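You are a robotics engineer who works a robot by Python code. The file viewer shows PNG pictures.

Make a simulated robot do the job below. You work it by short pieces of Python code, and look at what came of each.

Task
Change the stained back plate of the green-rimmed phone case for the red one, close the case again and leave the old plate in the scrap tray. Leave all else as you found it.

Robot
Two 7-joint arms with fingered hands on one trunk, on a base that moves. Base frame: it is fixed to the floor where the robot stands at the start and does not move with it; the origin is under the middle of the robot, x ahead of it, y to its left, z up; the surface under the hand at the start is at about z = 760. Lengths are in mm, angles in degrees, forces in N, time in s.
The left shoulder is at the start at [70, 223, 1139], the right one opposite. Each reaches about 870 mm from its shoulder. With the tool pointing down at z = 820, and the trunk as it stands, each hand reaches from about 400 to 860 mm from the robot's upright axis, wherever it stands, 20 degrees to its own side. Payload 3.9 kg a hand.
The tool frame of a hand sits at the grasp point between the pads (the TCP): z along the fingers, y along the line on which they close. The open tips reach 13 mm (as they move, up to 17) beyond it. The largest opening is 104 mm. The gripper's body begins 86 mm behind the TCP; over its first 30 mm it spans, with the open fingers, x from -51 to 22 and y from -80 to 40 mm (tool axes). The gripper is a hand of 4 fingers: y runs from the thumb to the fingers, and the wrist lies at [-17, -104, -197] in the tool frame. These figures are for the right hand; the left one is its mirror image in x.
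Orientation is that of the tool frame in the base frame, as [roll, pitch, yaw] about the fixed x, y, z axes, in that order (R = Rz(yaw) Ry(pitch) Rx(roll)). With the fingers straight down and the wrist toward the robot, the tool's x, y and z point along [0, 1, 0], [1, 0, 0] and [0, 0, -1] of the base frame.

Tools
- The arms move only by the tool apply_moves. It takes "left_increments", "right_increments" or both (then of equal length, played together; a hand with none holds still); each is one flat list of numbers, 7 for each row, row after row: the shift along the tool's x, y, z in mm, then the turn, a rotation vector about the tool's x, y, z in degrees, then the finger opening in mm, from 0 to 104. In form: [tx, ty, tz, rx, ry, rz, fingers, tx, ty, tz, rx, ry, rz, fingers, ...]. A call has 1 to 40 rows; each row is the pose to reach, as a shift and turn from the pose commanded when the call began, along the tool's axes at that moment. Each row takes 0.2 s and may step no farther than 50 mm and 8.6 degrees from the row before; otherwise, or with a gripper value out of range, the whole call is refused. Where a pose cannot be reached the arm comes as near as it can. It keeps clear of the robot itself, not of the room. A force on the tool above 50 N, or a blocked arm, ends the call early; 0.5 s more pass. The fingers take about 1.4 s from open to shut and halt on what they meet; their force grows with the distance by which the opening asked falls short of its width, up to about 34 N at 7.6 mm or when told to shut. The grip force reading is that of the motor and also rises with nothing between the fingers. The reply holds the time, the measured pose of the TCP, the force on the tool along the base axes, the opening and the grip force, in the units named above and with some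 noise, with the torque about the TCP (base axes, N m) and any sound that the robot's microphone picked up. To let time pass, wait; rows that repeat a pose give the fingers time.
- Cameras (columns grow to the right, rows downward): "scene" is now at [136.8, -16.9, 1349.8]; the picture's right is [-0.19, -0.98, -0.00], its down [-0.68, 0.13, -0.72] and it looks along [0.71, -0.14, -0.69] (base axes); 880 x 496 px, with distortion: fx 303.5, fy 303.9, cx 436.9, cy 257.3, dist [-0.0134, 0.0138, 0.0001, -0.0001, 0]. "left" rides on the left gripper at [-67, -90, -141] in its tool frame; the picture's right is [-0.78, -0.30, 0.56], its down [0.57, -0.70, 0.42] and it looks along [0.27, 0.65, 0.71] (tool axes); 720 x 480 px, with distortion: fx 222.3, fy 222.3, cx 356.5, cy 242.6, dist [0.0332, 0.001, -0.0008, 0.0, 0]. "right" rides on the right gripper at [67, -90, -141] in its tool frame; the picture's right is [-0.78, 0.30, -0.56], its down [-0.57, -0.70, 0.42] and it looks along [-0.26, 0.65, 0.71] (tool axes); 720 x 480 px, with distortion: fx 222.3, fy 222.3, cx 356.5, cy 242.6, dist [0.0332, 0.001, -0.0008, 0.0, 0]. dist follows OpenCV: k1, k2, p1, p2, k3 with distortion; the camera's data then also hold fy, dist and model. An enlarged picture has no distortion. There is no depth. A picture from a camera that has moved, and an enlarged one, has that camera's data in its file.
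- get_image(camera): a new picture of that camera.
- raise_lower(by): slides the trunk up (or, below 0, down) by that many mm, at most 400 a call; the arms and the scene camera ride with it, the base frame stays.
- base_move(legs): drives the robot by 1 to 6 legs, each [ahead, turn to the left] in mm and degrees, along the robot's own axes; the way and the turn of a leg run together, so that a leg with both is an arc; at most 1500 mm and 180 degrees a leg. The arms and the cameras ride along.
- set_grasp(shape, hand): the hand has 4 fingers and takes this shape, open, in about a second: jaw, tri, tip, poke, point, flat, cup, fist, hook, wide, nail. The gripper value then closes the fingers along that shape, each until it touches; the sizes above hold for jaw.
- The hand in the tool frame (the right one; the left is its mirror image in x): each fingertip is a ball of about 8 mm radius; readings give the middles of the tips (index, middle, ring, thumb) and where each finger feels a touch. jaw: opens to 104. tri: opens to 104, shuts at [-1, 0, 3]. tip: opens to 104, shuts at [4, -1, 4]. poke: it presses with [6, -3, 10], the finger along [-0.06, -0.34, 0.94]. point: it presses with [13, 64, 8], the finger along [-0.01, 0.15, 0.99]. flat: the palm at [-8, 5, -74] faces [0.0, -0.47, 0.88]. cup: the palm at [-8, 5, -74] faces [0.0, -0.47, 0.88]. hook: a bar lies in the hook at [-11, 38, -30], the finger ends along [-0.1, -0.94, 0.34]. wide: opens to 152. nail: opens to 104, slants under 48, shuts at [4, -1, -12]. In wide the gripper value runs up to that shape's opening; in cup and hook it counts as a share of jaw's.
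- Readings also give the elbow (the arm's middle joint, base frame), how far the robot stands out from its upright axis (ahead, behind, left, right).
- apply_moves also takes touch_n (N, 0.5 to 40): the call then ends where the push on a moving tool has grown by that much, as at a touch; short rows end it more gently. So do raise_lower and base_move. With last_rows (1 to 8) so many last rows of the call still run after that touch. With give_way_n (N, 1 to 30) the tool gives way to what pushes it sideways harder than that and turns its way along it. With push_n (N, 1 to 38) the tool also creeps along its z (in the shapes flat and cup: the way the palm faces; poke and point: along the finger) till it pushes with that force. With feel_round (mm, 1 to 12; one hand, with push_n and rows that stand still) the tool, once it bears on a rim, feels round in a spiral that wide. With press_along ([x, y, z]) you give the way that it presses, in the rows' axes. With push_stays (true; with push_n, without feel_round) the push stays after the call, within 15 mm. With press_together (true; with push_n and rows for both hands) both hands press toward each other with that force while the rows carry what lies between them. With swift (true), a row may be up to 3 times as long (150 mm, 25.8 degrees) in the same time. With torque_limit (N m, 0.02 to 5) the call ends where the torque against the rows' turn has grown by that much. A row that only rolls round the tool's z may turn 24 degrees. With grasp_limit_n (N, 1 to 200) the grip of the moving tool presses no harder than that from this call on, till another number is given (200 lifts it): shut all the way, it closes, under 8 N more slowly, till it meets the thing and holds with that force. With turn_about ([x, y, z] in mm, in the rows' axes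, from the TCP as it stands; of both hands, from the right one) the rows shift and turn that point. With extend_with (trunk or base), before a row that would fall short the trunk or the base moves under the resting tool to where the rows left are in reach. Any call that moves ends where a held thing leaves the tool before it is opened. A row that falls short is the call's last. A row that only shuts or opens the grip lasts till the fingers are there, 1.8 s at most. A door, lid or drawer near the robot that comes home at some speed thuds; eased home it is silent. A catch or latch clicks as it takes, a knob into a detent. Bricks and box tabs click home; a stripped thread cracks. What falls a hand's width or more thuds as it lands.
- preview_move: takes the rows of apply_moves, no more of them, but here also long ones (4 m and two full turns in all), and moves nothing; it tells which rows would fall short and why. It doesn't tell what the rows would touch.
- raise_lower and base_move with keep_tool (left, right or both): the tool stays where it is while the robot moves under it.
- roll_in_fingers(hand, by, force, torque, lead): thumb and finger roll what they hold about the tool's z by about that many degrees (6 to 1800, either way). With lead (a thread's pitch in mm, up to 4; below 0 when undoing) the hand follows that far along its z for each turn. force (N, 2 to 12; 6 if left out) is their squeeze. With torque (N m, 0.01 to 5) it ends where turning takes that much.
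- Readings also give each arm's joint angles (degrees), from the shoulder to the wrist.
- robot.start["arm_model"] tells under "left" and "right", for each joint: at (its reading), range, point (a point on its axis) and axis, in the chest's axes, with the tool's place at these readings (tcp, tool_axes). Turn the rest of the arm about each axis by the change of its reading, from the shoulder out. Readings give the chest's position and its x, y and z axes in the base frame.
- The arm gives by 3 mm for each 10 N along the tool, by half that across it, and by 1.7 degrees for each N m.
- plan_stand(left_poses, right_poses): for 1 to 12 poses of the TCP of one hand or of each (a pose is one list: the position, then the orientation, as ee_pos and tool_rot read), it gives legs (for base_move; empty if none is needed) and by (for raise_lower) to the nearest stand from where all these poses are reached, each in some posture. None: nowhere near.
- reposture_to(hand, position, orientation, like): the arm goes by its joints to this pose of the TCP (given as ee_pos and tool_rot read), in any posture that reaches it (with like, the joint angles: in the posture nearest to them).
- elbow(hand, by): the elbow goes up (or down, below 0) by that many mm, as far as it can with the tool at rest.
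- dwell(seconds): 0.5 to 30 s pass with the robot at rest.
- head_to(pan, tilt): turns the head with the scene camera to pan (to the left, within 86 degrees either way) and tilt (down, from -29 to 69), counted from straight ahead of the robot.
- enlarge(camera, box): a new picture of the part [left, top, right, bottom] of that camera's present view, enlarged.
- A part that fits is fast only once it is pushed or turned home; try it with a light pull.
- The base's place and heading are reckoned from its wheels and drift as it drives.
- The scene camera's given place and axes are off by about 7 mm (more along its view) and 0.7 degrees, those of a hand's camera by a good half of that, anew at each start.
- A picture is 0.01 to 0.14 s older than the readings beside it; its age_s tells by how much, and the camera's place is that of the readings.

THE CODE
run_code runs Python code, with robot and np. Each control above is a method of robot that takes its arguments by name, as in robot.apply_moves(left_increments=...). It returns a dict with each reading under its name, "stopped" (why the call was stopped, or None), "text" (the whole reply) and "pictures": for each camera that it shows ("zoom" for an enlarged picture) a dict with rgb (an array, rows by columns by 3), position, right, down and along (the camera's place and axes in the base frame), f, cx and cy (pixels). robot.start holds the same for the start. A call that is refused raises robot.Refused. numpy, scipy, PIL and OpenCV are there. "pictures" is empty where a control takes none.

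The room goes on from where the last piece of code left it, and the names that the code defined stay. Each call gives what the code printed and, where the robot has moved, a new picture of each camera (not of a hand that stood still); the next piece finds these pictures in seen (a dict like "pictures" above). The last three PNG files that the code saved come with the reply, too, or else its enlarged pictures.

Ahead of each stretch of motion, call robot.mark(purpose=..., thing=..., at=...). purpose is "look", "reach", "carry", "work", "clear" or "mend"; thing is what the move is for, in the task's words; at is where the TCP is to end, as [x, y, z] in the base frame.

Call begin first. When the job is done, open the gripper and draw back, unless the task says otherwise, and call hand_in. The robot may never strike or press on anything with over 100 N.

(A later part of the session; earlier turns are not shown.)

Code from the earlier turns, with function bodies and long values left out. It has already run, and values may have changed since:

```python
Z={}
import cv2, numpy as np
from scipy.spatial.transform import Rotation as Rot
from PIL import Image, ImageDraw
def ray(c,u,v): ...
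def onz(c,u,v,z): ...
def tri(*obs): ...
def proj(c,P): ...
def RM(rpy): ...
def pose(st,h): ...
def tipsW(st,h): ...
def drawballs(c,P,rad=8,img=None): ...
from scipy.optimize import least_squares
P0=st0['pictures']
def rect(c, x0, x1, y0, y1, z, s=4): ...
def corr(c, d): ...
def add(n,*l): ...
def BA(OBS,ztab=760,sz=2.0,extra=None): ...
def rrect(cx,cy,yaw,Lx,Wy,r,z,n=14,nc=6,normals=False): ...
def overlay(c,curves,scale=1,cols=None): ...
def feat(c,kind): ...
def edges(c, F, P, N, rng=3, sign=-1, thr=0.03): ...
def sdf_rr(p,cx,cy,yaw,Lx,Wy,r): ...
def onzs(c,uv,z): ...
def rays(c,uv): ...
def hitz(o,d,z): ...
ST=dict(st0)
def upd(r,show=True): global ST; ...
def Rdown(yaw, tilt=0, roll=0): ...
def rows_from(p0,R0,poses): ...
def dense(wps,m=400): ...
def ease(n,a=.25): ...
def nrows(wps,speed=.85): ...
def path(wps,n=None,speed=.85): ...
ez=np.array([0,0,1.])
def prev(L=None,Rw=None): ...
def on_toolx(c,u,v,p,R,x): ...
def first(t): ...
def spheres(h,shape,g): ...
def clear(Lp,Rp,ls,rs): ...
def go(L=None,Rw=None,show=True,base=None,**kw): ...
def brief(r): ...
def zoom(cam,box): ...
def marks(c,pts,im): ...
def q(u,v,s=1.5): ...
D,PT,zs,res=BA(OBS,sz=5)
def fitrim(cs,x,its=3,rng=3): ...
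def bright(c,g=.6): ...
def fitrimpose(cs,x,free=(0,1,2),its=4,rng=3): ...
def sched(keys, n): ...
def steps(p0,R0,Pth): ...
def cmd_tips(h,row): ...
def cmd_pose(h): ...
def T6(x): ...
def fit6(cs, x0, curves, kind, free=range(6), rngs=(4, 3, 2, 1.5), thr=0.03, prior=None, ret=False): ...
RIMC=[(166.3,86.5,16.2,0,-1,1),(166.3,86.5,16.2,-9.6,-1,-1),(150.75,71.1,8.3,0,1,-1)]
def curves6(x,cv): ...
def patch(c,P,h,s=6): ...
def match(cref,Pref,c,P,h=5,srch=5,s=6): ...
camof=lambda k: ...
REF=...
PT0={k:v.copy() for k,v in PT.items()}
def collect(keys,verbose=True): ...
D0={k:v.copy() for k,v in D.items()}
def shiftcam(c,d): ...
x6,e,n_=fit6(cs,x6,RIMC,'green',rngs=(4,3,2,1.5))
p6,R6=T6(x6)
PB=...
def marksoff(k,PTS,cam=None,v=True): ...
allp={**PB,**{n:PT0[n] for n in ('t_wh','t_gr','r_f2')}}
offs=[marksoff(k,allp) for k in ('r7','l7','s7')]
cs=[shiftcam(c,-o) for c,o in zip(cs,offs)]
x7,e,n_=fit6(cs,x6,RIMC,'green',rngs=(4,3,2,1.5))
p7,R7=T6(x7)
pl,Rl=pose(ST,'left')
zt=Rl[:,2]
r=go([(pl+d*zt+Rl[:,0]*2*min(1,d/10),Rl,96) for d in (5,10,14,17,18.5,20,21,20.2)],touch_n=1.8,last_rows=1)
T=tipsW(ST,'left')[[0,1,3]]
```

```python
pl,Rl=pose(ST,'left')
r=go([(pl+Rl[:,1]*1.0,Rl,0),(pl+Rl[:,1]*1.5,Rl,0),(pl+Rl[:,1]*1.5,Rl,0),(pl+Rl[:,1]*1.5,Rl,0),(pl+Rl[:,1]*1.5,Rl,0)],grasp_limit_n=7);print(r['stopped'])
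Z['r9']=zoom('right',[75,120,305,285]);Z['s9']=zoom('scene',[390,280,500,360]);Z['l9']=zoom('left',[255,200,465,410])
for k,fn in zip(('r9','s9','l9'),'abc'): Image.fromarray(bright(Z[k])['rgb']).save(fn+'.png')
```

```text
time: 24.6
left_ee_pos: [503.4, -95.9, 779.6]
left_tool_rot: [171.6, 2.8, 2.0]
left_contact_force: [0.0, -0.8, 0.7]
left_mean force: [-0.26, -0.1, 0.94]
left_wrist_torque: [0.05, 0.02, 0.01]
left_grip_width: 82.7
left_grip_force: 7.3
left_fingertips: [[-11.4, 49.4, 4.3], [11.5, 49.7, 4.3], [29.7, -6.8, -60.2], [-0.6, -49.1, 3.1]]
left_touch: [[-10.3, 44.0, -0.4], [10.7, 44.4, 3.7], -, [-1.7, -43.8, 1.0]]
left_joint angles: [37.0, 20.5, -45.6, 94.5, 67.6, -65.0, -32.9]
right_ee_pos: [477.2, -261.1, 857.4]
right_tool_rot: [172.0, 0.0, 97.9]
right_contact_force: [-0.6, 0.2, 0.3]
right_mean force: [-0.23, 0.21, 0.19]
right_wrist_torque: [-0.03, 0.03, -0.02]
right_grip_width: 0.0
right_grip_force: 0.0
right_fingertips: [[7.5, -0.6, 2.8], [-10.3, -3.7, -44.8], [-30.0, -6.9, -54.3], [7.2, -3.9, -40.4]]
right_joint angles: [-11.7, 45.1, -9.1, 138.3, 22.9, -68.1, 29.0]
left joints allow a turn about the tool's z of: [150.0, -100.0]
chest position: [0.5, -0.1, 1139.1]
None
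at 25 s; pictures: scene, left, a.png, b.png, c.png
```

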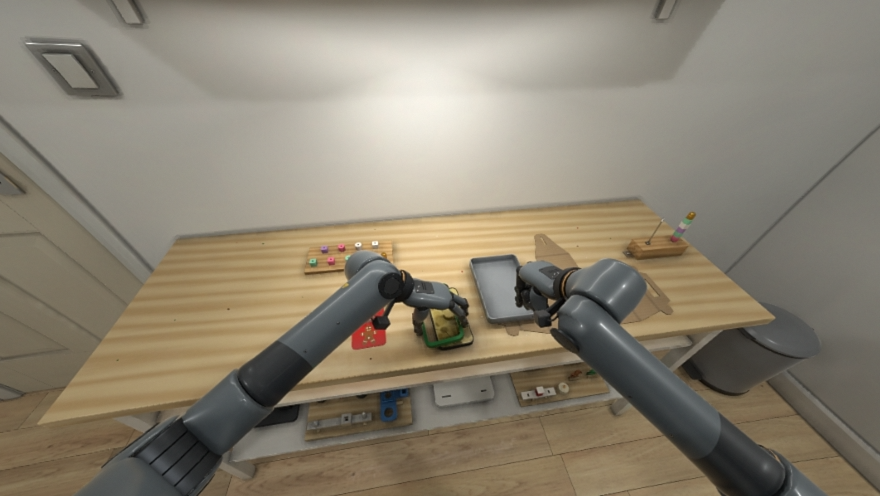

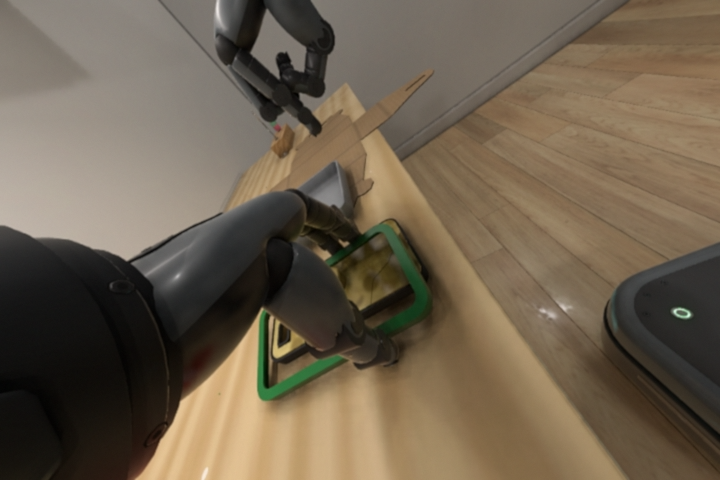

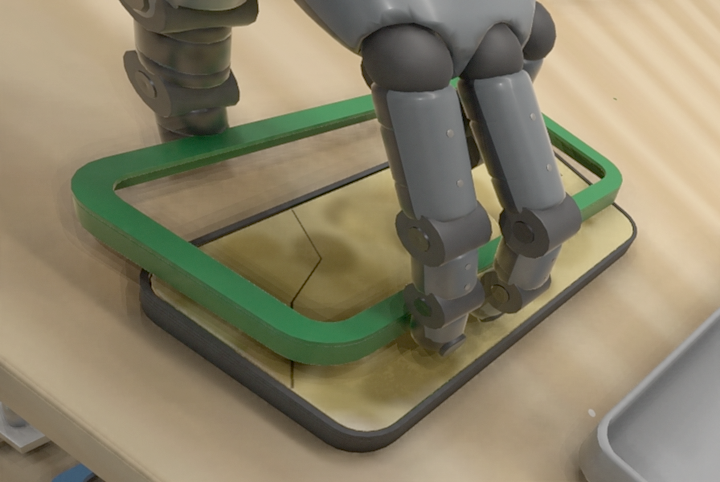

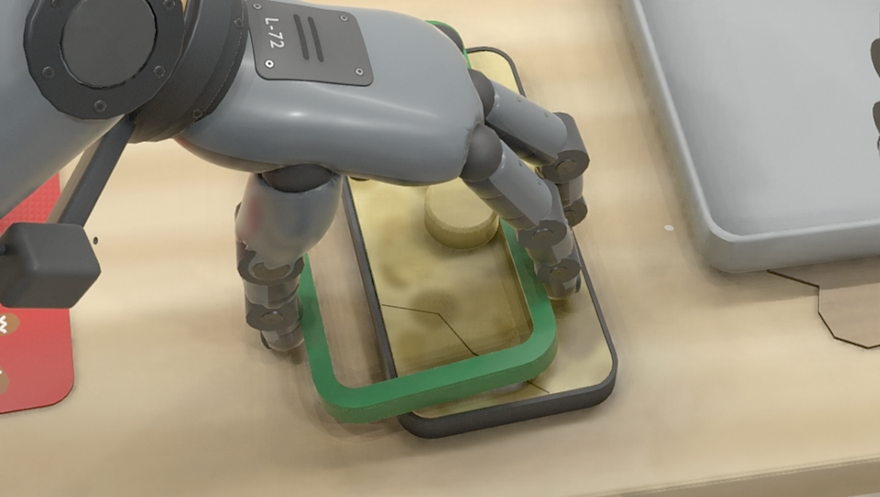

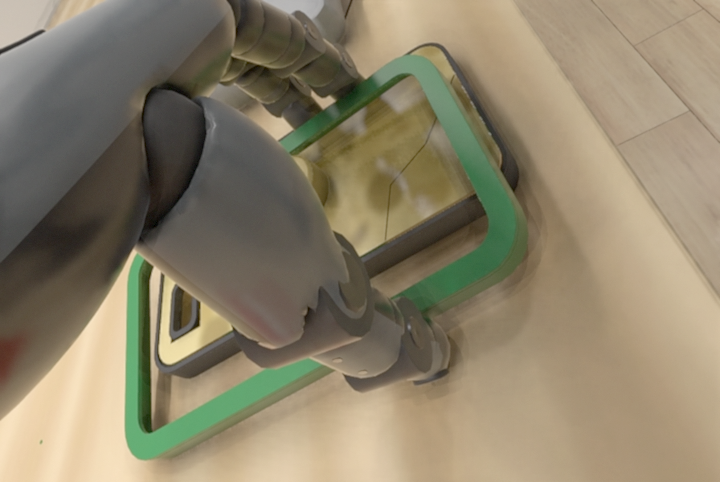

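```python
st9=dict(ST)
pl,Rl=pose(ST,'left');RLv=Rdown(2)
Lp=sched([(0,pl,Rl,0),(3,pl+[0,-.5,9],Rl,0),(8,pl+[0,6,32],RLv,0)],8)
robot.mark(purpose='carry',thing='green rim, lifted off the case',at=[float(v) for v in Lp[-1][0]])
r=go(Lp);print(r['stopped'])
st10=dict(ST)
Z['r10']=zoom('right',[75,80,305,285]);Z['s10']=zoom('scene',[390,275,500,360]);Z['l10']=zoom('left',[255,200,465,410])
for k,fn in zip(('r10','s10','l10'),'abc'): Image.fromarray(bright(Z[k])['rgb']).save(fn+'.png')
def inhand(k,st,h,x0,cv,kind,**kw):
    # fit body pose in the tool frame from the hand's own camera
    p,R=pose(st,h);c=corr(Z[k],D[h]);c=dict(c);c['position']=R.T@(c['position']-p)
    for a in('right','down','along'): c[a]=R.T@c[a]
    return fit6([c],x0,cv,kind,**kw),c
def to_tool(x,st,h):
    p,R=pose(st,h);q_,Q=T6(x);return np.r_[R.T@(q_-p),Rot.from_matrix(R.T@Q).as_euler('xyz',degrees=True)]
def to_world(x,st,h):
    p,R=pose(st,h);q_,Q=T6(x);return np.r_[p+R@q_,Rot.from_matrix(R@Q).as_euler('xyz',degrees=True)]
h0=to_tool(x7+[0,-2,0,0,0,0],st9,'left')
(h9,e,n_),_=inhand('l9',st9,'left',h0,RIMC,'green');print(h0,h9,e,n_)
(h10,e,n_),_=inhand('l10',st10,'left',h9,RIMC,'green');print(h10,e,n_)
```

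```text
time: 26.6
left_ee_pos: [504.1, -91.5, 811.2]
left_tool_rot: [-179.8, 0.1, 2.0]
left_contact_force: [-0.5, 0.4, 0.0]
left_wrist_torque: [-0.01, -0.02, 0.04]
left_grip_width: 82.6
left_grip_force: 7.0
left_fingertips: [[-11.4, 49.4, 4.3], [11.5, 49.7, 4.3], [29.9, -5.0, -64.2], [-0.6, -49.1, 3.1]]
left_touch: [[-10.4, 43.9, -0.2], [11.2, 43.9, 4.1], -, [0.2, -41.7, -0.6]]
left_joint angles: [42.2, 21.3, -48.0, 98.3, 62.6, -71.9, -24.8]
right_ee_pos: [477.4, -261.2, 857.3]
right_tool_rot: [172.0, 0.0, 97.9]
right_contact_force: [0.0, -0.8, 0.0]
right_wrist_torque: [0.02, -0.03, 0.01]
right_grip_width: 0.0
right_grip_force: 0.0
right_fingertips: [[7.5, -0.6, 2.8], [-10.3, -3.7, -44.8], [-30.0, -6.9, -54.3], [7.2, -3.9, -40.4]]
right_joint angles: [-11.7, 45.1, -9.1, 138.3, 22.9, -68.1, 29.0]
left joints allow a turn about the tool's z of: [150.0, -120.0]
chest position: [0.8, -0.2, 1139.1]
None
[  37.19    2.24    1.16 -179.87    0.23    0.52] [  36.17    4.54   -1.03 -178.92   -0.57    1.02] 0.17 103
[  35.99    3.5     1.31 -179.12   -1.37    0.67] 0.13 106
at 27 s; pictures: scene, left, a.png, b.png, c.png
```

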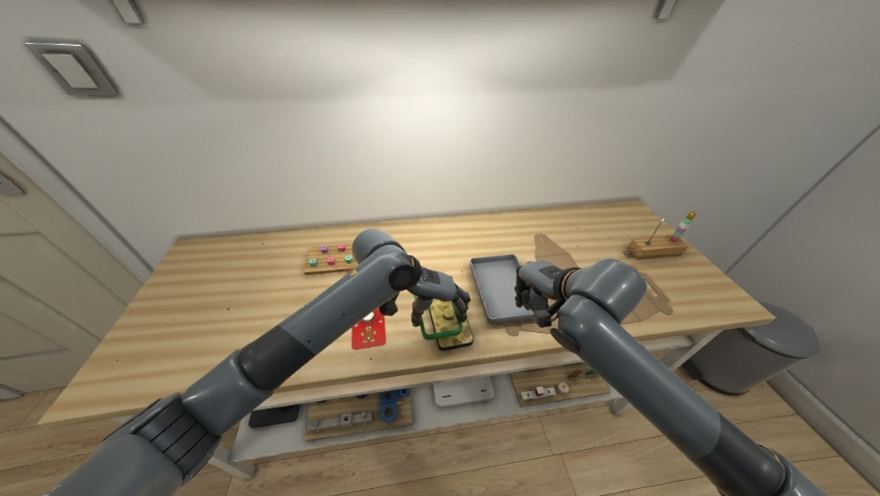

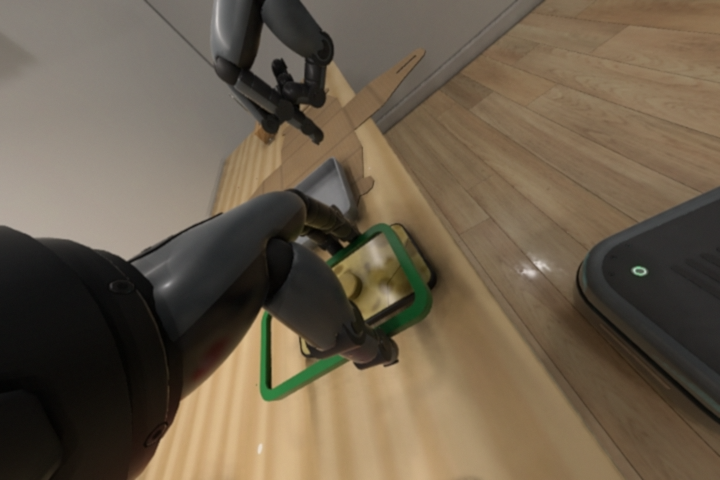

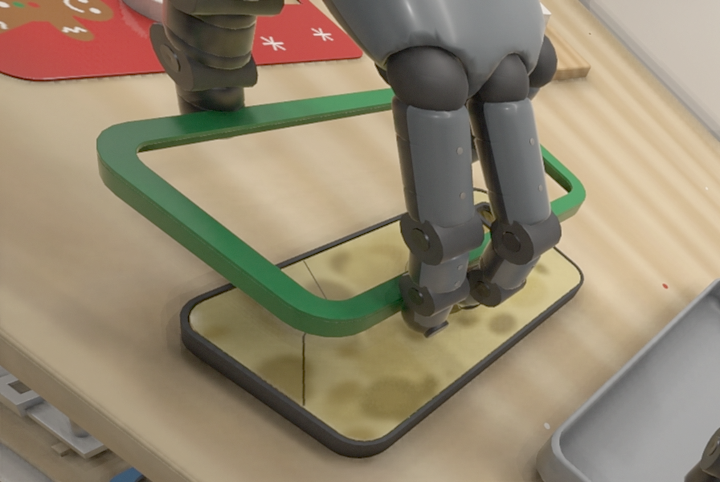

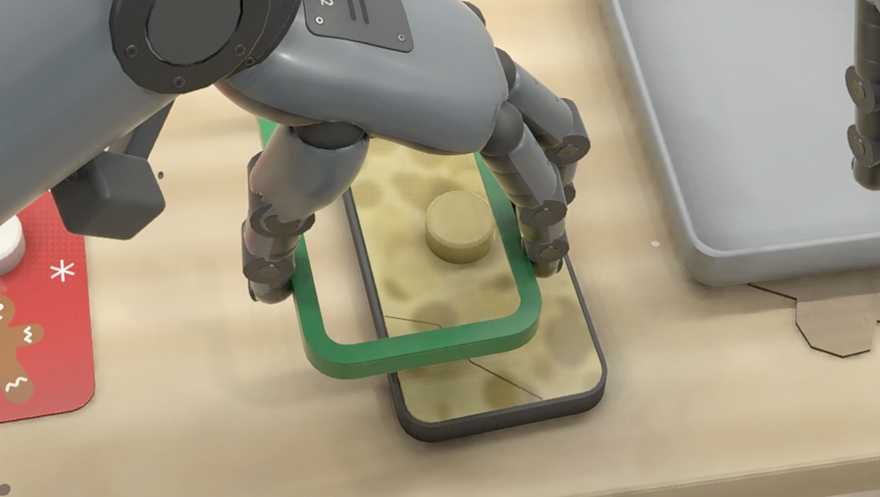

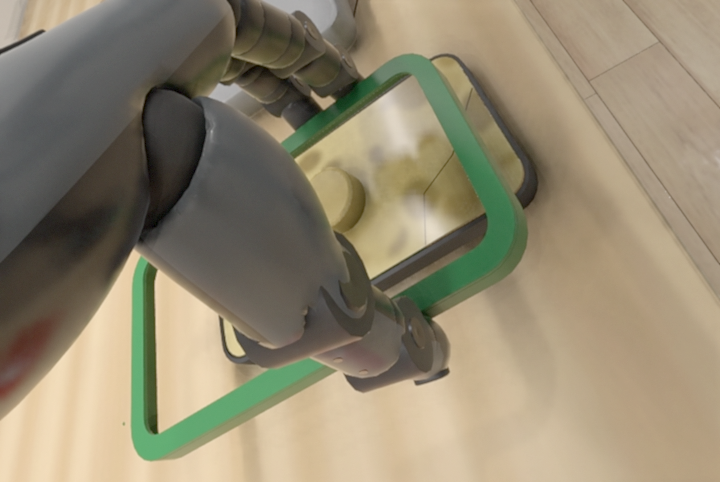

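```python
cS=corr(P0['scene'],D['scene'])
print([onz(cS,u,v,765).round() for u,v in [(305,272),(393,264),(392,242),(307,247)]], 'edge',[onz(cS,u,v,758).round() for u,v in [(300,388),(500,361)]])
m=marksoff('s10',{n:PT0[n]+o for n,o in [('p_cr1',[-4.3,3.9,0]),('p_cr2',[-4.7,4.7,0])]})
cS=corr(Z['s10'],D['scene']);print('knob',onz(cS,458.5,220,780.4))
K1=np.r_[onz(cS,458.5,220,780.4)[:2],0]
robot.mark(purpose='reach',thing='stained back plate, by its knob (left hand takes the rim aside)',at=[float(K1[0]),float(K1[1]),782.])
upd(robot.set_grasp(shape='tri',hand='right'),False)
pl,Rl=pose(ST,'left');pr,Rr=pose(ST,'right')
waitL=np.array([505,255,782.]);RW=Rdown(8);RK=Rdown(95)
n=14
Lp=sched([(0,pl,Rl,0),(7,pl*.5+waitL*.5+[0,8,20],Rdown(5),0),(10,waitL+[0,-50,22],Rdown(7),0),(14,waitL,RW,0)],n)
Rp=sched([(0,pr,Rr,104),(2,pr,Rr,90),(9,K1+[-10,-25,832],Rdown(95,1),46),(14,K1+[0,0,806],RK,46)],n)
print(steps(pl,Rl,Lp),steps(pr,Rr,Rp),clear([(p,R,85) for p,R,g in Lp],Rp,'tri','tri'));t=prev(Lp,Rp);print(t);print([round(p[2]) for p,_,_ in Lp],[round(p[1]) for p,_,_ in Lp])
if t.startswith('every'):
    r=go(Lp,Rp);print(r['stopped'])
```

```text
[array([742., 224., 765.]), array([729.,  -9., 765.]), array([821., -14., 765.]), array([845., 230., 765.])] edge [array([427., 200., 758.]), array([ 407., -205.,  758.])]
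knob [ 531.54 -120.31  780.4 ]
(np.float64(44.4), np.float64(0.8)) (np.float64(24.8), np.float64(1.5)) [ 87.68 104.41 124.32 141.02 155.44 168.55 173.17 185.77 212.2  231.56 240.81 249.61 256.16 258.72]
every row is in reach
left fingertips at the last pose, as now bent (base frame): [[501.0, 204.0, 778.0], [523.0, 207.0, 778.0], [534.0, 264.0, 846.0], [498.0, 304.0, 779.0]]
right fingertips at the last pose, as now bent (base frame): [[583.0, -104.0, 802.0], [587.0, -127.0, 803.0], [527.0, -152.0, 861.0], [475.0, -126.0, 805.0]]
[811, 812, 813, 814, 816, 816, 817, 814, 809, 804, 798, 791, 785, 782] [-85, -68, -43, -13, 22, 56, 90, 130, 174, 205, 224, 240, 251, 255]
time: 31.0
left_ee_pos: [505.9, 256.0, 781.0]
left_tool_rot: [-179.9, -0.3, 7.9]
left_contact_force: [-0.2, 0.0, 0.3]
left_wrist_torque: [0.03, 0.02, 0.0]
left_grip_width: 82.6
left_grip_force: 6.9
left_fingertips: [[-11.4, 49.4, 4.3], [11.5, 49.7, 4.3], [29.9, -5.0, -64.2], [-0.6, -49.1, 3.1]]
left_touch: [[-10.2, 43.7, 0.1], [10.5, 44.7, 3.5], -, [-0.1, -42.8, -0.2]]
left_joint angles: [15.5, 55.4, -18.7, 104.8, 88.2, -75.5, -56.7]
right_ee_pos: [532.1, -120.7, 806.6]
right_tool_rot: [179.6, -0.3, 94.8]
right_contact_force: [0.1, 0.0, -0.6]
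right_wrist_torque: [0.04, 0.01, -0.02]
right_grip_width: 45.5
right_grip_force: 0.0
right_fingertips: [[9.6, 31.3, 4.8], [-10.3, 31.0, 4.4], [-30.0, -6.9, -54.3], [-0.2, -30.9, 3.5]]
right_joint angles: [13.8, 30.4, -35.6, 119.1, 8.7, -81.0, 43.6]
left joints allow a turn about the tool's z of: [150.0, -170.0]
right joints allow a turn about the tool's z of: [70.0, -230.0]
chest position: [0.6, -0.0, 1139.1]
None
at 31 s; pictures: scene, right, left
```

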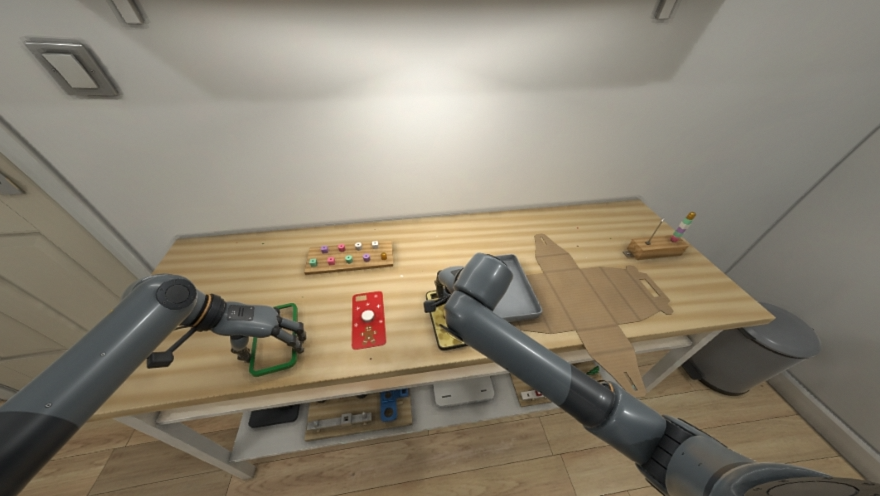

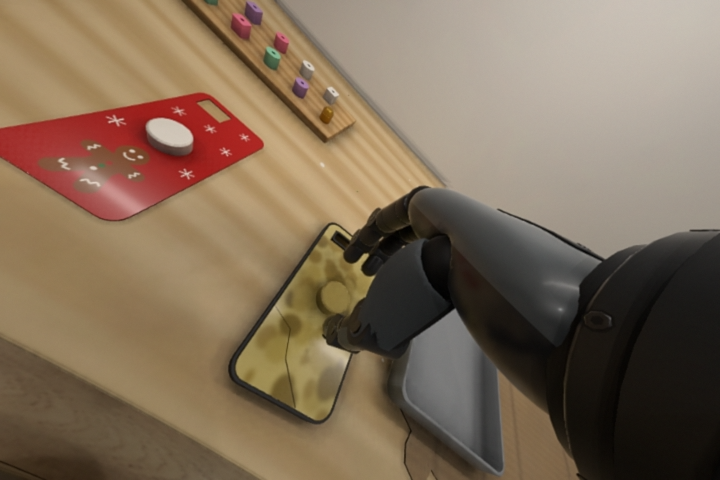

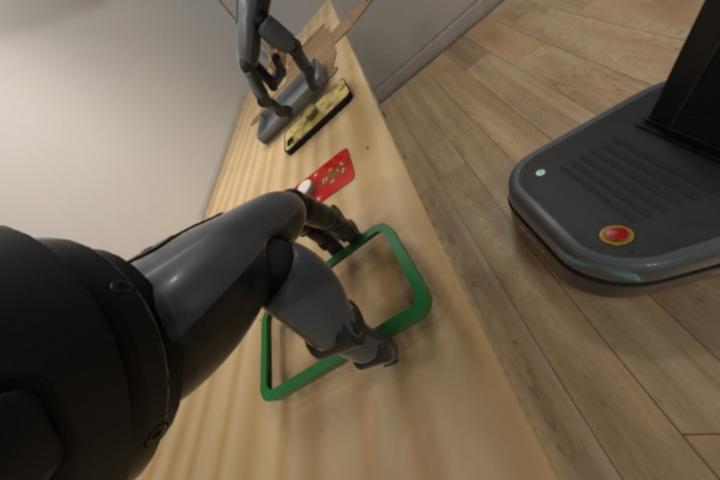

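```python
st11=dict(ST)
Z['l11']=zoom('left',[255,200,465,410]);Z['r11']=zoom('right',[215,215,395,430]);Z['s11_red']=zoom('scene',[320,280,430,360]);Z['l11b']=zoom('left',[255,60,375,160]);Z['r11_red']=zoom('right',[20,80,280,230])
(h11,e,n_),_=inhand('l11',st11,'left',h10,RIMC,'green');print(h11,e,n_)
PC={n:PT0[n]+o for n,o in [('p_cr1',[-4.3,3.9,0]),('p_cr2',[-4.7,4.7,0]),('p_c4',[-4,.2,0]),('p_c1',[-4,0,0])]}
o11=marksoff('r11',PC);marksoff('s10',PC);marksoff('r11_red',{n:PT0[n] for n in PT0 if n.startswith('r_f')});marksoff('s11_red',{n:PT0[n] for n in PT0 if n.startswith('r_f')})
c=corr(Z['r11'],D['right']);T=tipsW(ST,'right')[[0,1,3]]
circ=lambda p,r,z: rrect(p[0],p[1],0,2*r,2*r,r,z,n=0,nc=10)
drawballs(c,T,img=overlay(bright(c),[circ(K1,14.2,780.4)])).save('a.png')
Image.fromarray(np.hstack([rect(bright(c),440,630,-175,-65,769,4),rect(bright(c),440,630,-175,-65,780.4,4)])).save('b.png')
Image.fromarray(bright(Z['l11b'])['rgb']).save('c.png')
```

```text
[  34.36    3.93    0.57 -179.25   -1.7     0.76] 0.13 112
r11 p_cr1 0.92 [-1.06 -0.79  0.  ]
r11 p_cr2 0.96 [-1.67 -1.5   0.  ]
r11 p_c4 0.98 [-0.85 -1.4   0.  ]
r11 p_c1 0.88 [-0.83 -1.61  0.  ]
r11_red r_f0 0.97 [-0.73 -1.22  0.  ]
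r11_red r_f1 0.98 [-0.8  -1.22  0.  ]
r11_red r_f2 0.98 [-0.83 -1.21  0.  ]
r11_red r_f3 0.98 [-0.62 -1.43  0.  ]
r11_red r_f4 0.96 [-0.77 -1.31  0.  ]
s11_red r_f0 0.97 [0.02 0.07 0.  ]
s11_red r_f1 0.98 [-0.02  0.01  0.  ]
s11_red r_f2 0.98 [-0.06 -0.04  0.  ]
s11_red r_f3 0.99 [ 0.11 -0.14  0.  ]
s11_red r_f4 0.97 [-0.06 -0.04  0.  ]
at 31 s; pictures: a.png, b.png, c.png
```

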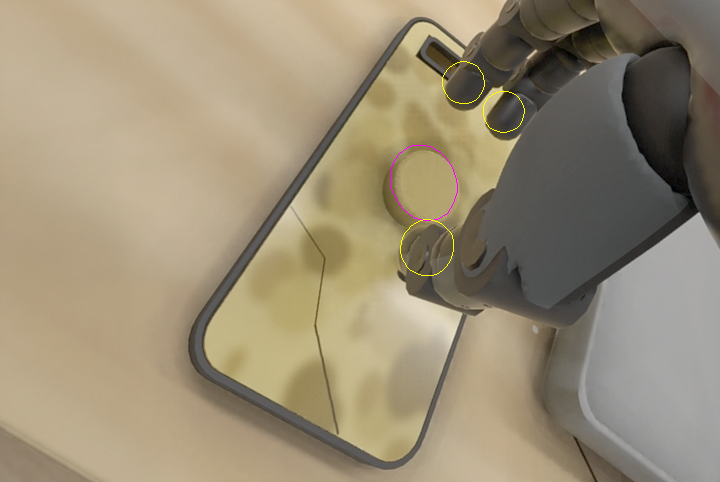

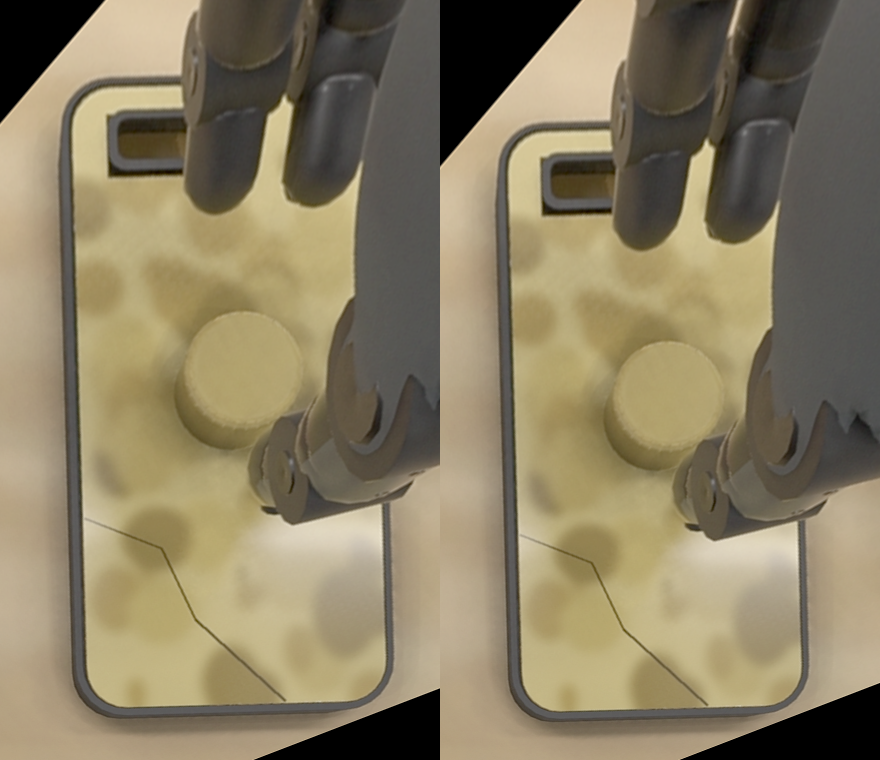

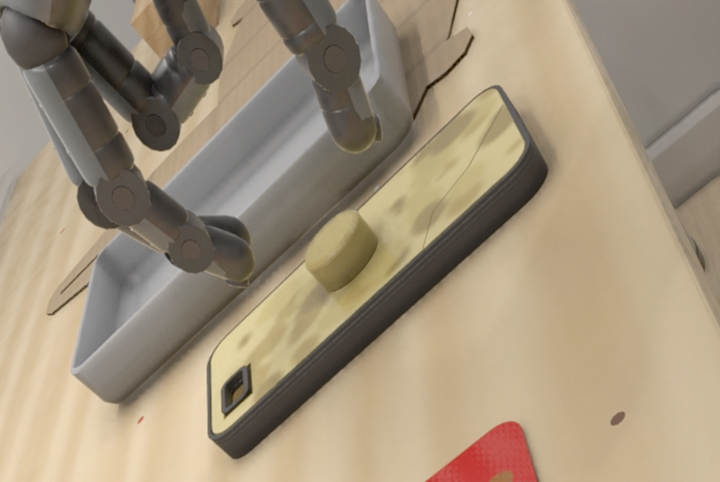

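```python
pr,Rr=pose(ST,'right')
g=np.array([530.3,-121.0,783.5])
robot.mark(purpose='reach',thing='stained back plate, by its knob',at=[float(v) for v in g])
r=go(None,[(g+ez*dz+(pr-g)*[1,1,0]*w,RK,42) for dz,w in [(17,.6),(11,.2),(6,0),(3,0),(1,0),(-1,0),(-3,0),(-2,0)]],touch_n=1.8,last_rows=1,show=False);print(r['text'].split('\n')[-1],ST['right_ee_pos'],ST['right_contact_force'],[l for l in r['text'].split('\n') if 'touch' in l])
if 781<ST['right_ee_pos'][2]<787:
    pr,Rr=pose(ST,'right')
    r=go(None,[(pr,Rr,0)]*3,grasp_limit_n=8)
    st12=dict(ST);Z['r12']=zoom('right',[195,215,395,440]);Z['l12b']=zoom('left',[255,60,375,160])
    Image.fromarray(bright(Z['r12'])['rgb']).save('a.png');Image.fromarray(bright(Z['l12b'])['rgb']).save('b.png')
```

```text
stopped in row 8 (right hand): the force on the tool changed by as much as was asked; the commanded pose now lies on the row's line, as far along as the tool got [530.0, -120.6, 784.2] [-0.9, 0.2, 0.1] ['left_touch: [[-11.1, 44.1, 0.1], [11.6, 43.9, 3.5], -, [-0.5, -42.1, 0.0]]', 'right_touch: [[14.2, 28.9, 12.9], -, -, -]']
time: 34.4
left_ee_pos: [505.8, 255.8, 781.1]
left_tool_rot: [-179.9, -0.3, 7.9]
left_contact_force: [-0.4, -0.1, 0.1]
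left_mean force: [0.01, -0.09, -0.01]
left_wrist_torque: [0.0, 0.0, 0.02]
left_grip_width: 82.6
left_grip_force: 7.0
left_fingertips: [[-11.4, 49.4, 4.3], [11.5, 49.7, 4.3], [29.9, -5.0, -64.2], [-0.6, -49.1, 3.1]]
left_touch: [[-11.2, 43.6, -0.4], [11.7, 43.7, 4.0], -, [0.6, -43.2, 0.4]]
left_joint angles: [15.6, 55.4, -18.7, 104.8, 88.2, -75.5, -56.7]
right_ee_pos: [530.2, -120.6, 784.6]
right_tool_rot: [-179.8, 0.1, 95.3]
right_contact_force: [0.0, 1.1, 1.8]
right_mean force: [0.3, 0.11, 0.88]
right_wrist_torque: [0.01, 0.02, -0.03]
right_grip_width: 21.1
right_grip_force: 7.1
right_fingertips: [[7.4, 17.8, 4.1], [-11.2, 17.0, 3.8], [-30.0, -6.9, -54.3], [0.3, -21.2, 3.5]]
right_touch: [[8.8, 15.1, 7.9], [-8.5, 10.6, 3.7], -, [0.0, -13.9, 3.3]]
right_joint angles: [12.5, 30.3, -36.8, 116.9, 7.6, -78.2, 43.4]
right joints allow a turn about the tool's z of: [70.0, -230.0]
chest position: [0.6, 0.1, 1139.1]
at 34 s; pictures: scene, right, a.png, b.png
```

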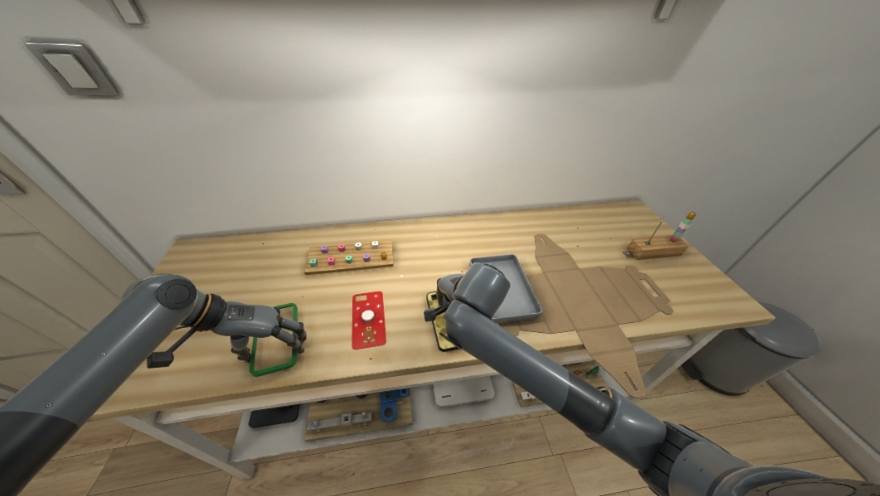

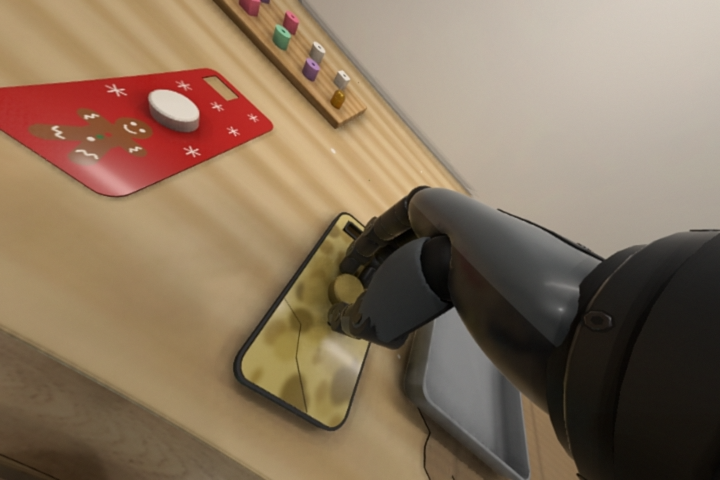

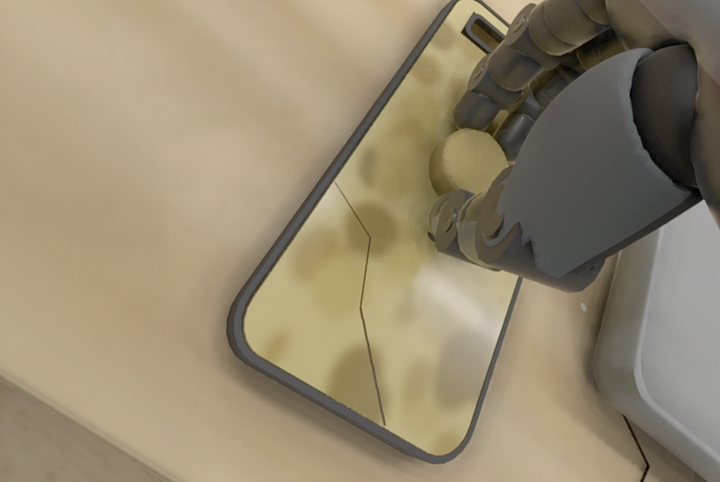

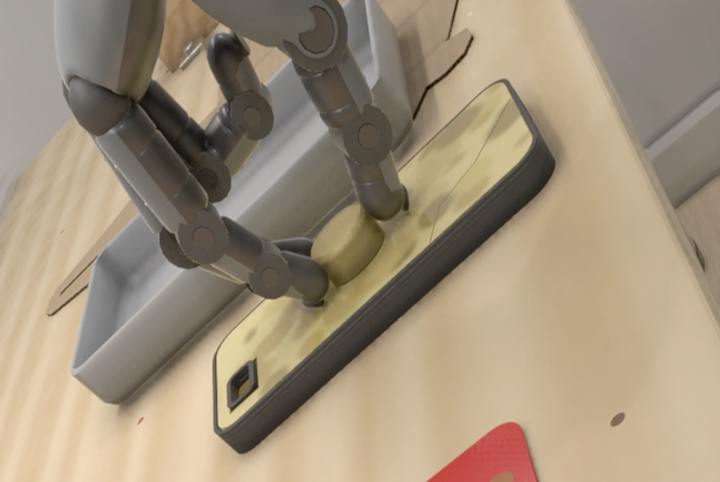

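```python
ct=[corr(Z['s_tray'],D['scene']),corr(Z['r_tray'],D['right'])]
Image.fromarray(np.hstack([rect(c,470,710,-355,-185,779,3) for c in ct])).save('b.png')
pr,Rr=pose(ST,'right')
robot.mark(purpose='carry',thing='stained back plate, to the scrap tray',at=[595.,-274.,776.])
r=go(None,[(pr+dz*ez,Rr,0) for dz in (2,6,12,18)]);print(r['stopped'])
Z['r13']=zoom('right',[195,215,395,440]);Z['l13b']=zoom('left',[255,60,375,160])
Image.fromarray(bright(Z['l13b'])['rgb']).save('a.png')
```

```text
time: 35.7
left_ee_pos: [505.9, 255.8, 781.1]
left_tool_rot: [-179.9, -0.3, 7.9]
left_contact_force: [0.3, 0.0, 0.4]
left_wrist_torque: [0.01, 0.02, -0.01]
left_grip_width: 82.6
left_grip_force: 6.5
left_fingertips: [[-11.4, 49.4, 4.3], [11.5, 49.7, 4.3], [29.9, -5.0, -64.2], [-0.6, -49.1, 3.1]]
left_touch: [[-10.5, 44.4, -0.8], [10.7, 44.1, 3.6], -, [-0.3, -43.0, 0.0]]
left_joint angles: [15.6, 55.4, -18.7, 104.8, 88.2, -75.5, -56.7]
right_ee_pos: [529.1, -121.6, 801.9]
right_tool_rot: [-179.8, 0.1, 95.3]
right_contact_force: [0.3, 1.4, -0.8]
right_wrist_torque: [0.0, 0.01, -0.03]
right_grip_width: 21.7
right_grip_force: 7.0
right_fingertips: [[7.4, 17.8, 4.1], [-11.2, 16.3, 4.5], [-30.0, -6.0, -62.6], [0.2, -20.2, 3.0]]
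right_touch: [[6.0, 12.0, 4.3], [-8.1, 11.4, 4.1], -, [-0.4, -14.9, 2.9]]
right_joint angles: [13.5, 30.4, -35.8, 118.8, 8.9, -80.9, 42.9]
right joints allow a turn about the tool's z of: [70.0, -230.0]
chest position: [0.7, 0.1, 1139.1]
None
at 36 s; pictures: scene, right, b.png, a.png
```

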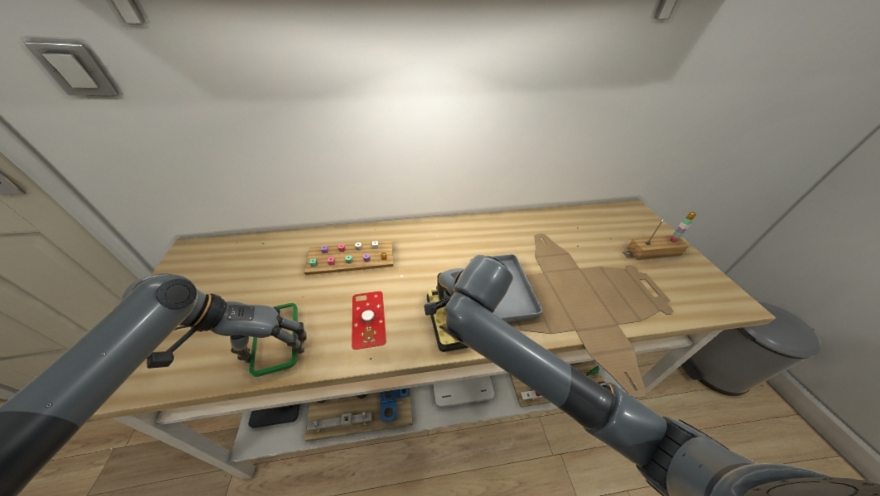

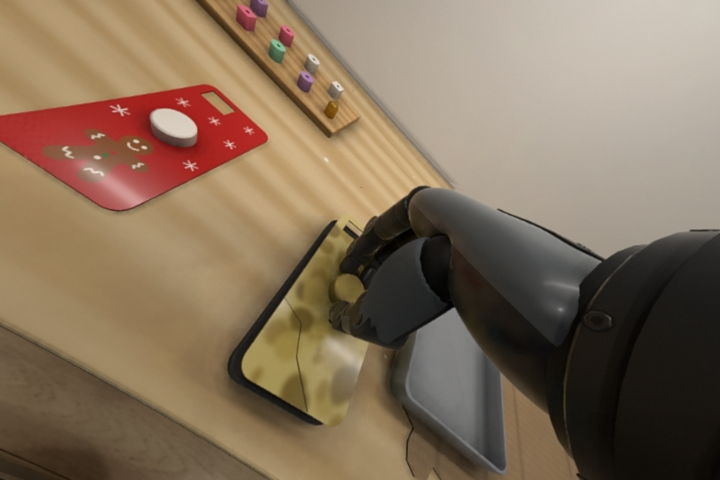

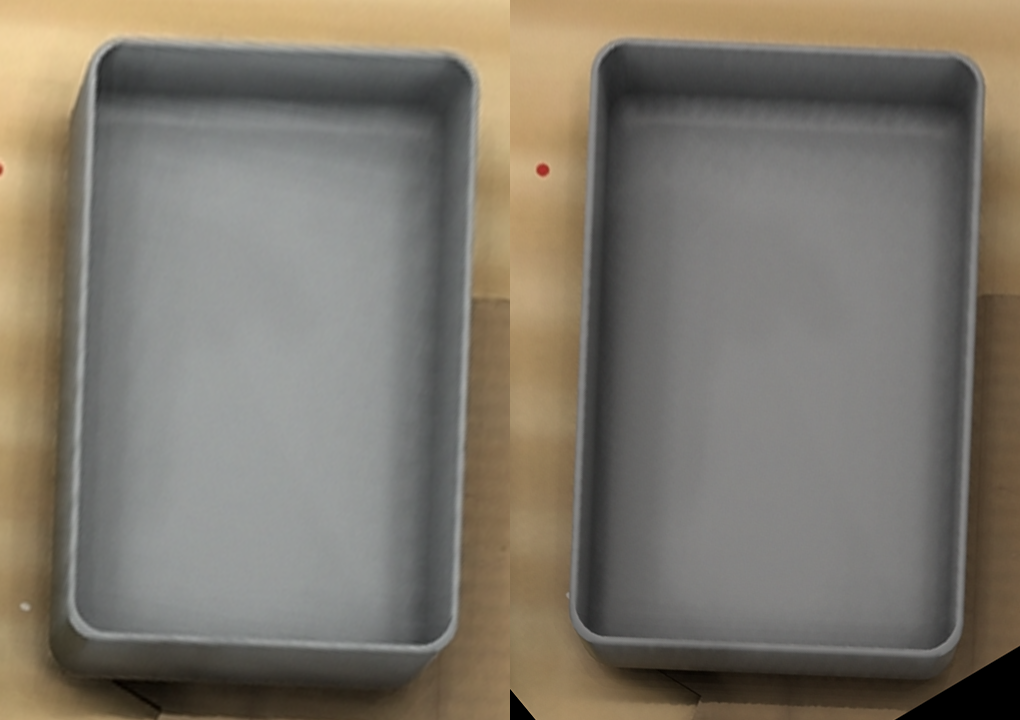

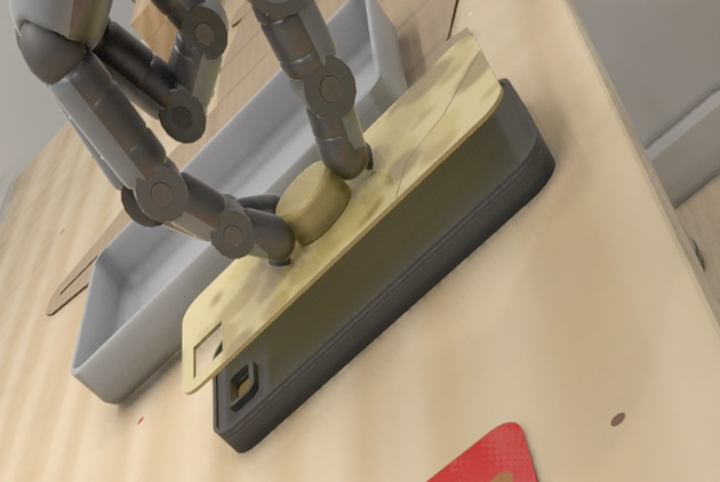

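```python
pr,Rr=pose(ST,'right');tr=np.array([595.3,-275.4,0]);RT=Rdown(91)
Rp=sched([(0,pr,Rr,0),(2,pr+[3,-8,15],Rr,0),(5,(pr+tr)*[.5,.5,0]+[0,0,824],Rdown(93),0),(8,tr+[-1,3,815],RT,0),(10,tr+[0,0,797],RT,0),(12,tr+[0,0,785],RT,0)],12)
print(steps(pr,Rr,Rp),first(prev(None,Rp)))
r=go(None,Rp,show=False);print(r['stopped'],ST['right_ee_pos'],ST['right_contact_force'])
if not r['stopped']:
    pr,Rr=pose(ST,'right')
    r=go(None,[(pr-dz*ez,Rr,0) for dz in (3,5,7,9,11,13)],touch_n=1.8);print(r['stopped'])
Z['r14']=zoom('right',[170,170,440,480]);Z['l14b']=zoom('left',[235,40,355,160])
Image.fromarray(bright(Z['r14'])['rgb']).save('a.png');Image.fromarray(bright(Z['l14b'])['rgb']).save('b.png')
```

```text
(np.float64(32.6), np.float64(1.0)) every row is in reach
None [595.9, -273.9, 785.8] [0.7, 1.1, 0.5]
time: 39.8
left_ee_pos: [505.9, 255.7, 781.1]
left_tool_rot: [-179.9, -0.3, 7.9]
left_contact_force: [0.6, 0.5, -0.5]
left_wrist_torque: [0.03, 0.01, 0.02]
left_grip_width: 82.6
left_grip_force: 6.6
left_fingertips: [[-11.4, 49.4, 4.3], [11.5, 49.7, 4.3], [29.9, -5.0, -64.2], [-0.6, -49.1, 3.1]]
left_touch: [[-11.0, 43.8, 0.4], [11.3, 43.5, 4.1], -, [0.5, -43.2, -0.3]]
left_joint angles: [15.6, 55.4, -18.7, 104.8, 88.2, -75.5, -56.7]
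right_ee_pos: [597.0, -274.8, 779.6]
right_tool_rot: [-179.9, -0.1, 91.2]
right_contact_force: [0.0, -0.6, 0.1]
right_wrist_torque: [0.01, 0.05, -0.01]
right_grip_width: 21.1
right_grip_force: 7.5
right_fingertips: [[7.4, 17.8, 4.1], [-11.2, 16.3, 4.5], [-29.7, -3.3, -65.1], [0.2, -20.2, 3.0]]
right_touch: [[6.0, 12.5, 4.2], [-7.5, 11.0, 3.3], -, [1.0, -14.3, 4.3]]
right_joint angles: [12.5, 37.8, -19.8, 105.2, 23.1, -68.5, 29.7]
right joints allow a turn about the tool's z of: [170.0, -200.0]
chest position: [0.6, 0.1, 1139.1]
stopped in row 4 (right hand): the force on the tool changed by as much as was asked; the commanded pose now lies on the row's line, as far along as the tool got
stopped in row 4 (right hand): the force on the tool changed by as much as was asked; the commanded pose now lies on the row's line, as far along as the tool got
at 40 s; pictures: scene, right, a.png, b.png
```

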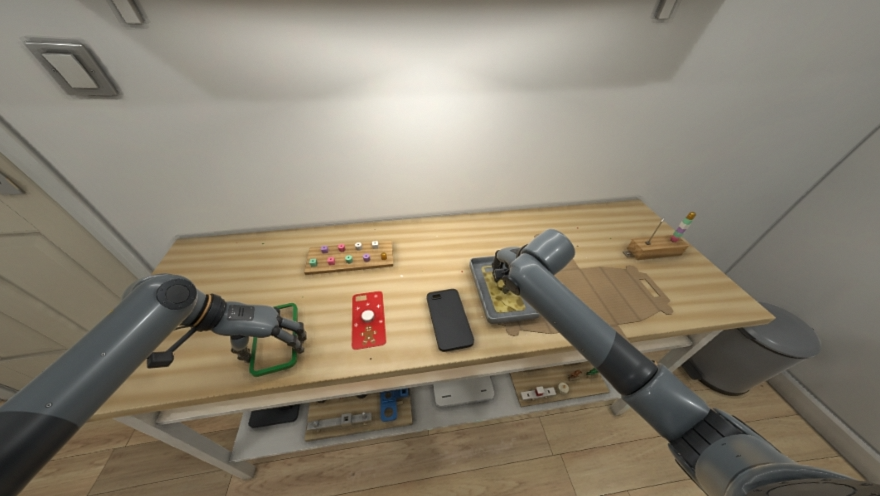

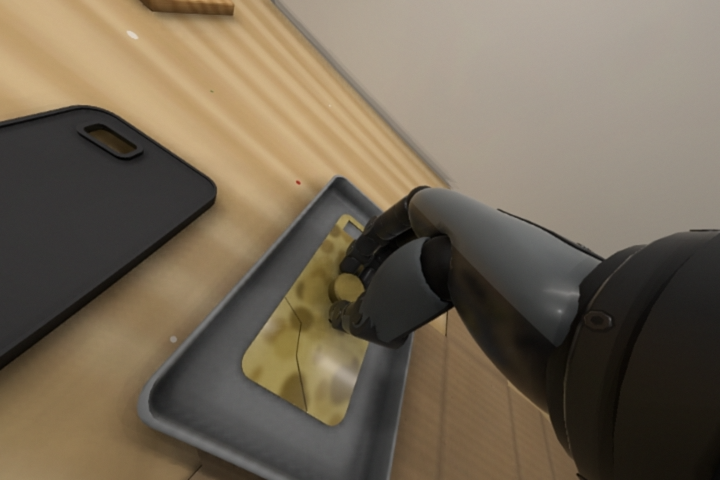

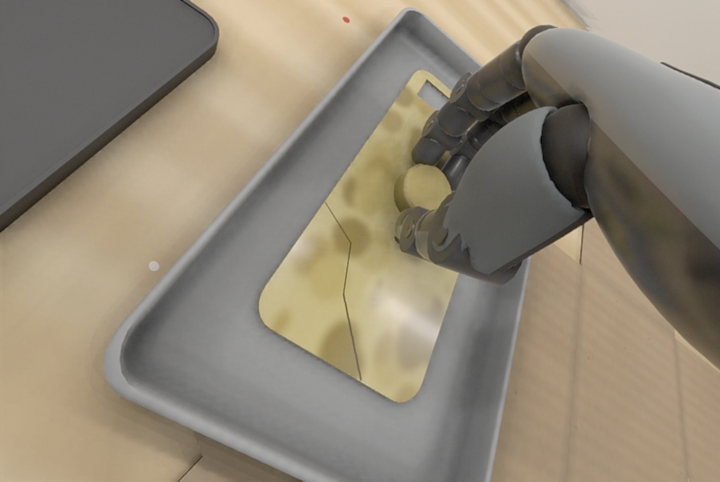

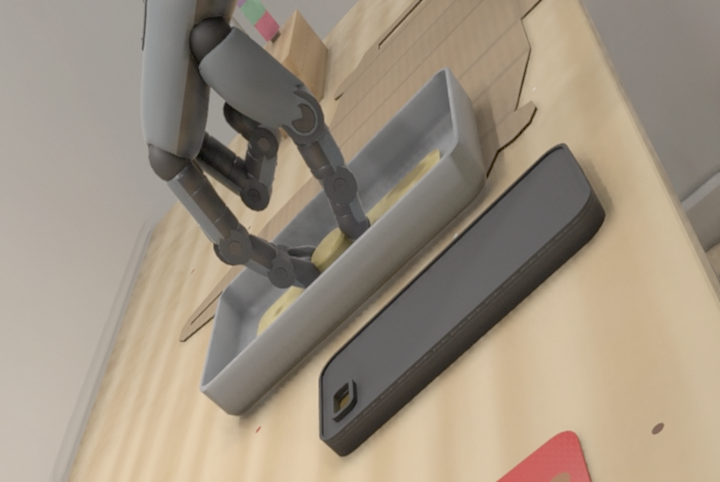

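```python
st14=dict(ST)
Z['s14']=zoom('scene',[400,283,500,357]);Z['s14_red']=zoom('scene',[320,283,420,357]);Z['r14s']=zoom('right',[60,90,230,215]);Z['l14s']=zoom('left',[255,60,375,160])
cS=corr(Z['s14'],D['scene']);cR=corr(Z['s14_red'],D['scene'])
Image.fromarray(bright(Z['s14'],.5)['rgb']).save('a.png');Image.fromarray(bright(Z['r14s'],.5)['rgb']).save('b.png')
Image.fromarray(np.hstack([rect(bright(cS,.5),435,625,-175,-65,769,5),rect(cR,470,660,7,117,759.3,5)])).save('c.png')
PLC=[(154.5,75,11,0,-1,1)]
def fitshape(cs,x0,kind,sign,side=1,rngs=(3,2,1,1),thr=.03):
    x=np.array(x0,float) # cx,cy,yaw,L,W,r,z
    for rng in rngs:
        data=[]
        for c in cs:
            F=feat(c,kind);P,N=rrect(*x,n=20,normals=True);far=np.einsum('ij,ij->i',N,P-c['position'])/np.linalg.norm(P-c['position'],axis=1)
            m=far>.05 if side>0 else far<-.05 if side<0 else far>-2
            e=edges(c,F,P[m],N[m],rng,sign=sign,thr=thr);data.append(rays(c,[q_[1] for q_ in e]))
        s=least_squares(lambda v: np.concatenate([sdf_rr(hitz(o,d,x[6]),*v) for o,d in data]),x[:6],loss='soft_l1',f_scale=.15);x[:6]=s.x
    return x,np.median(np.abs(s.fun)).round(2),len(s.fun)
red,e,n_=fitshape([cR,corr(Z['l_red'],D['left']),corr(Z['r_red'],D['right'])],[566.3,62,-.5,154.5,75,11,759.3],'red',-1,side=0);print(red,e,n_)
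```

```text
[566.77  63.29  -0.36 155.1   74.77  10.08 759.3 ] 0.1 241
at 40 s; pictures: a.png, b.png, c.png
```

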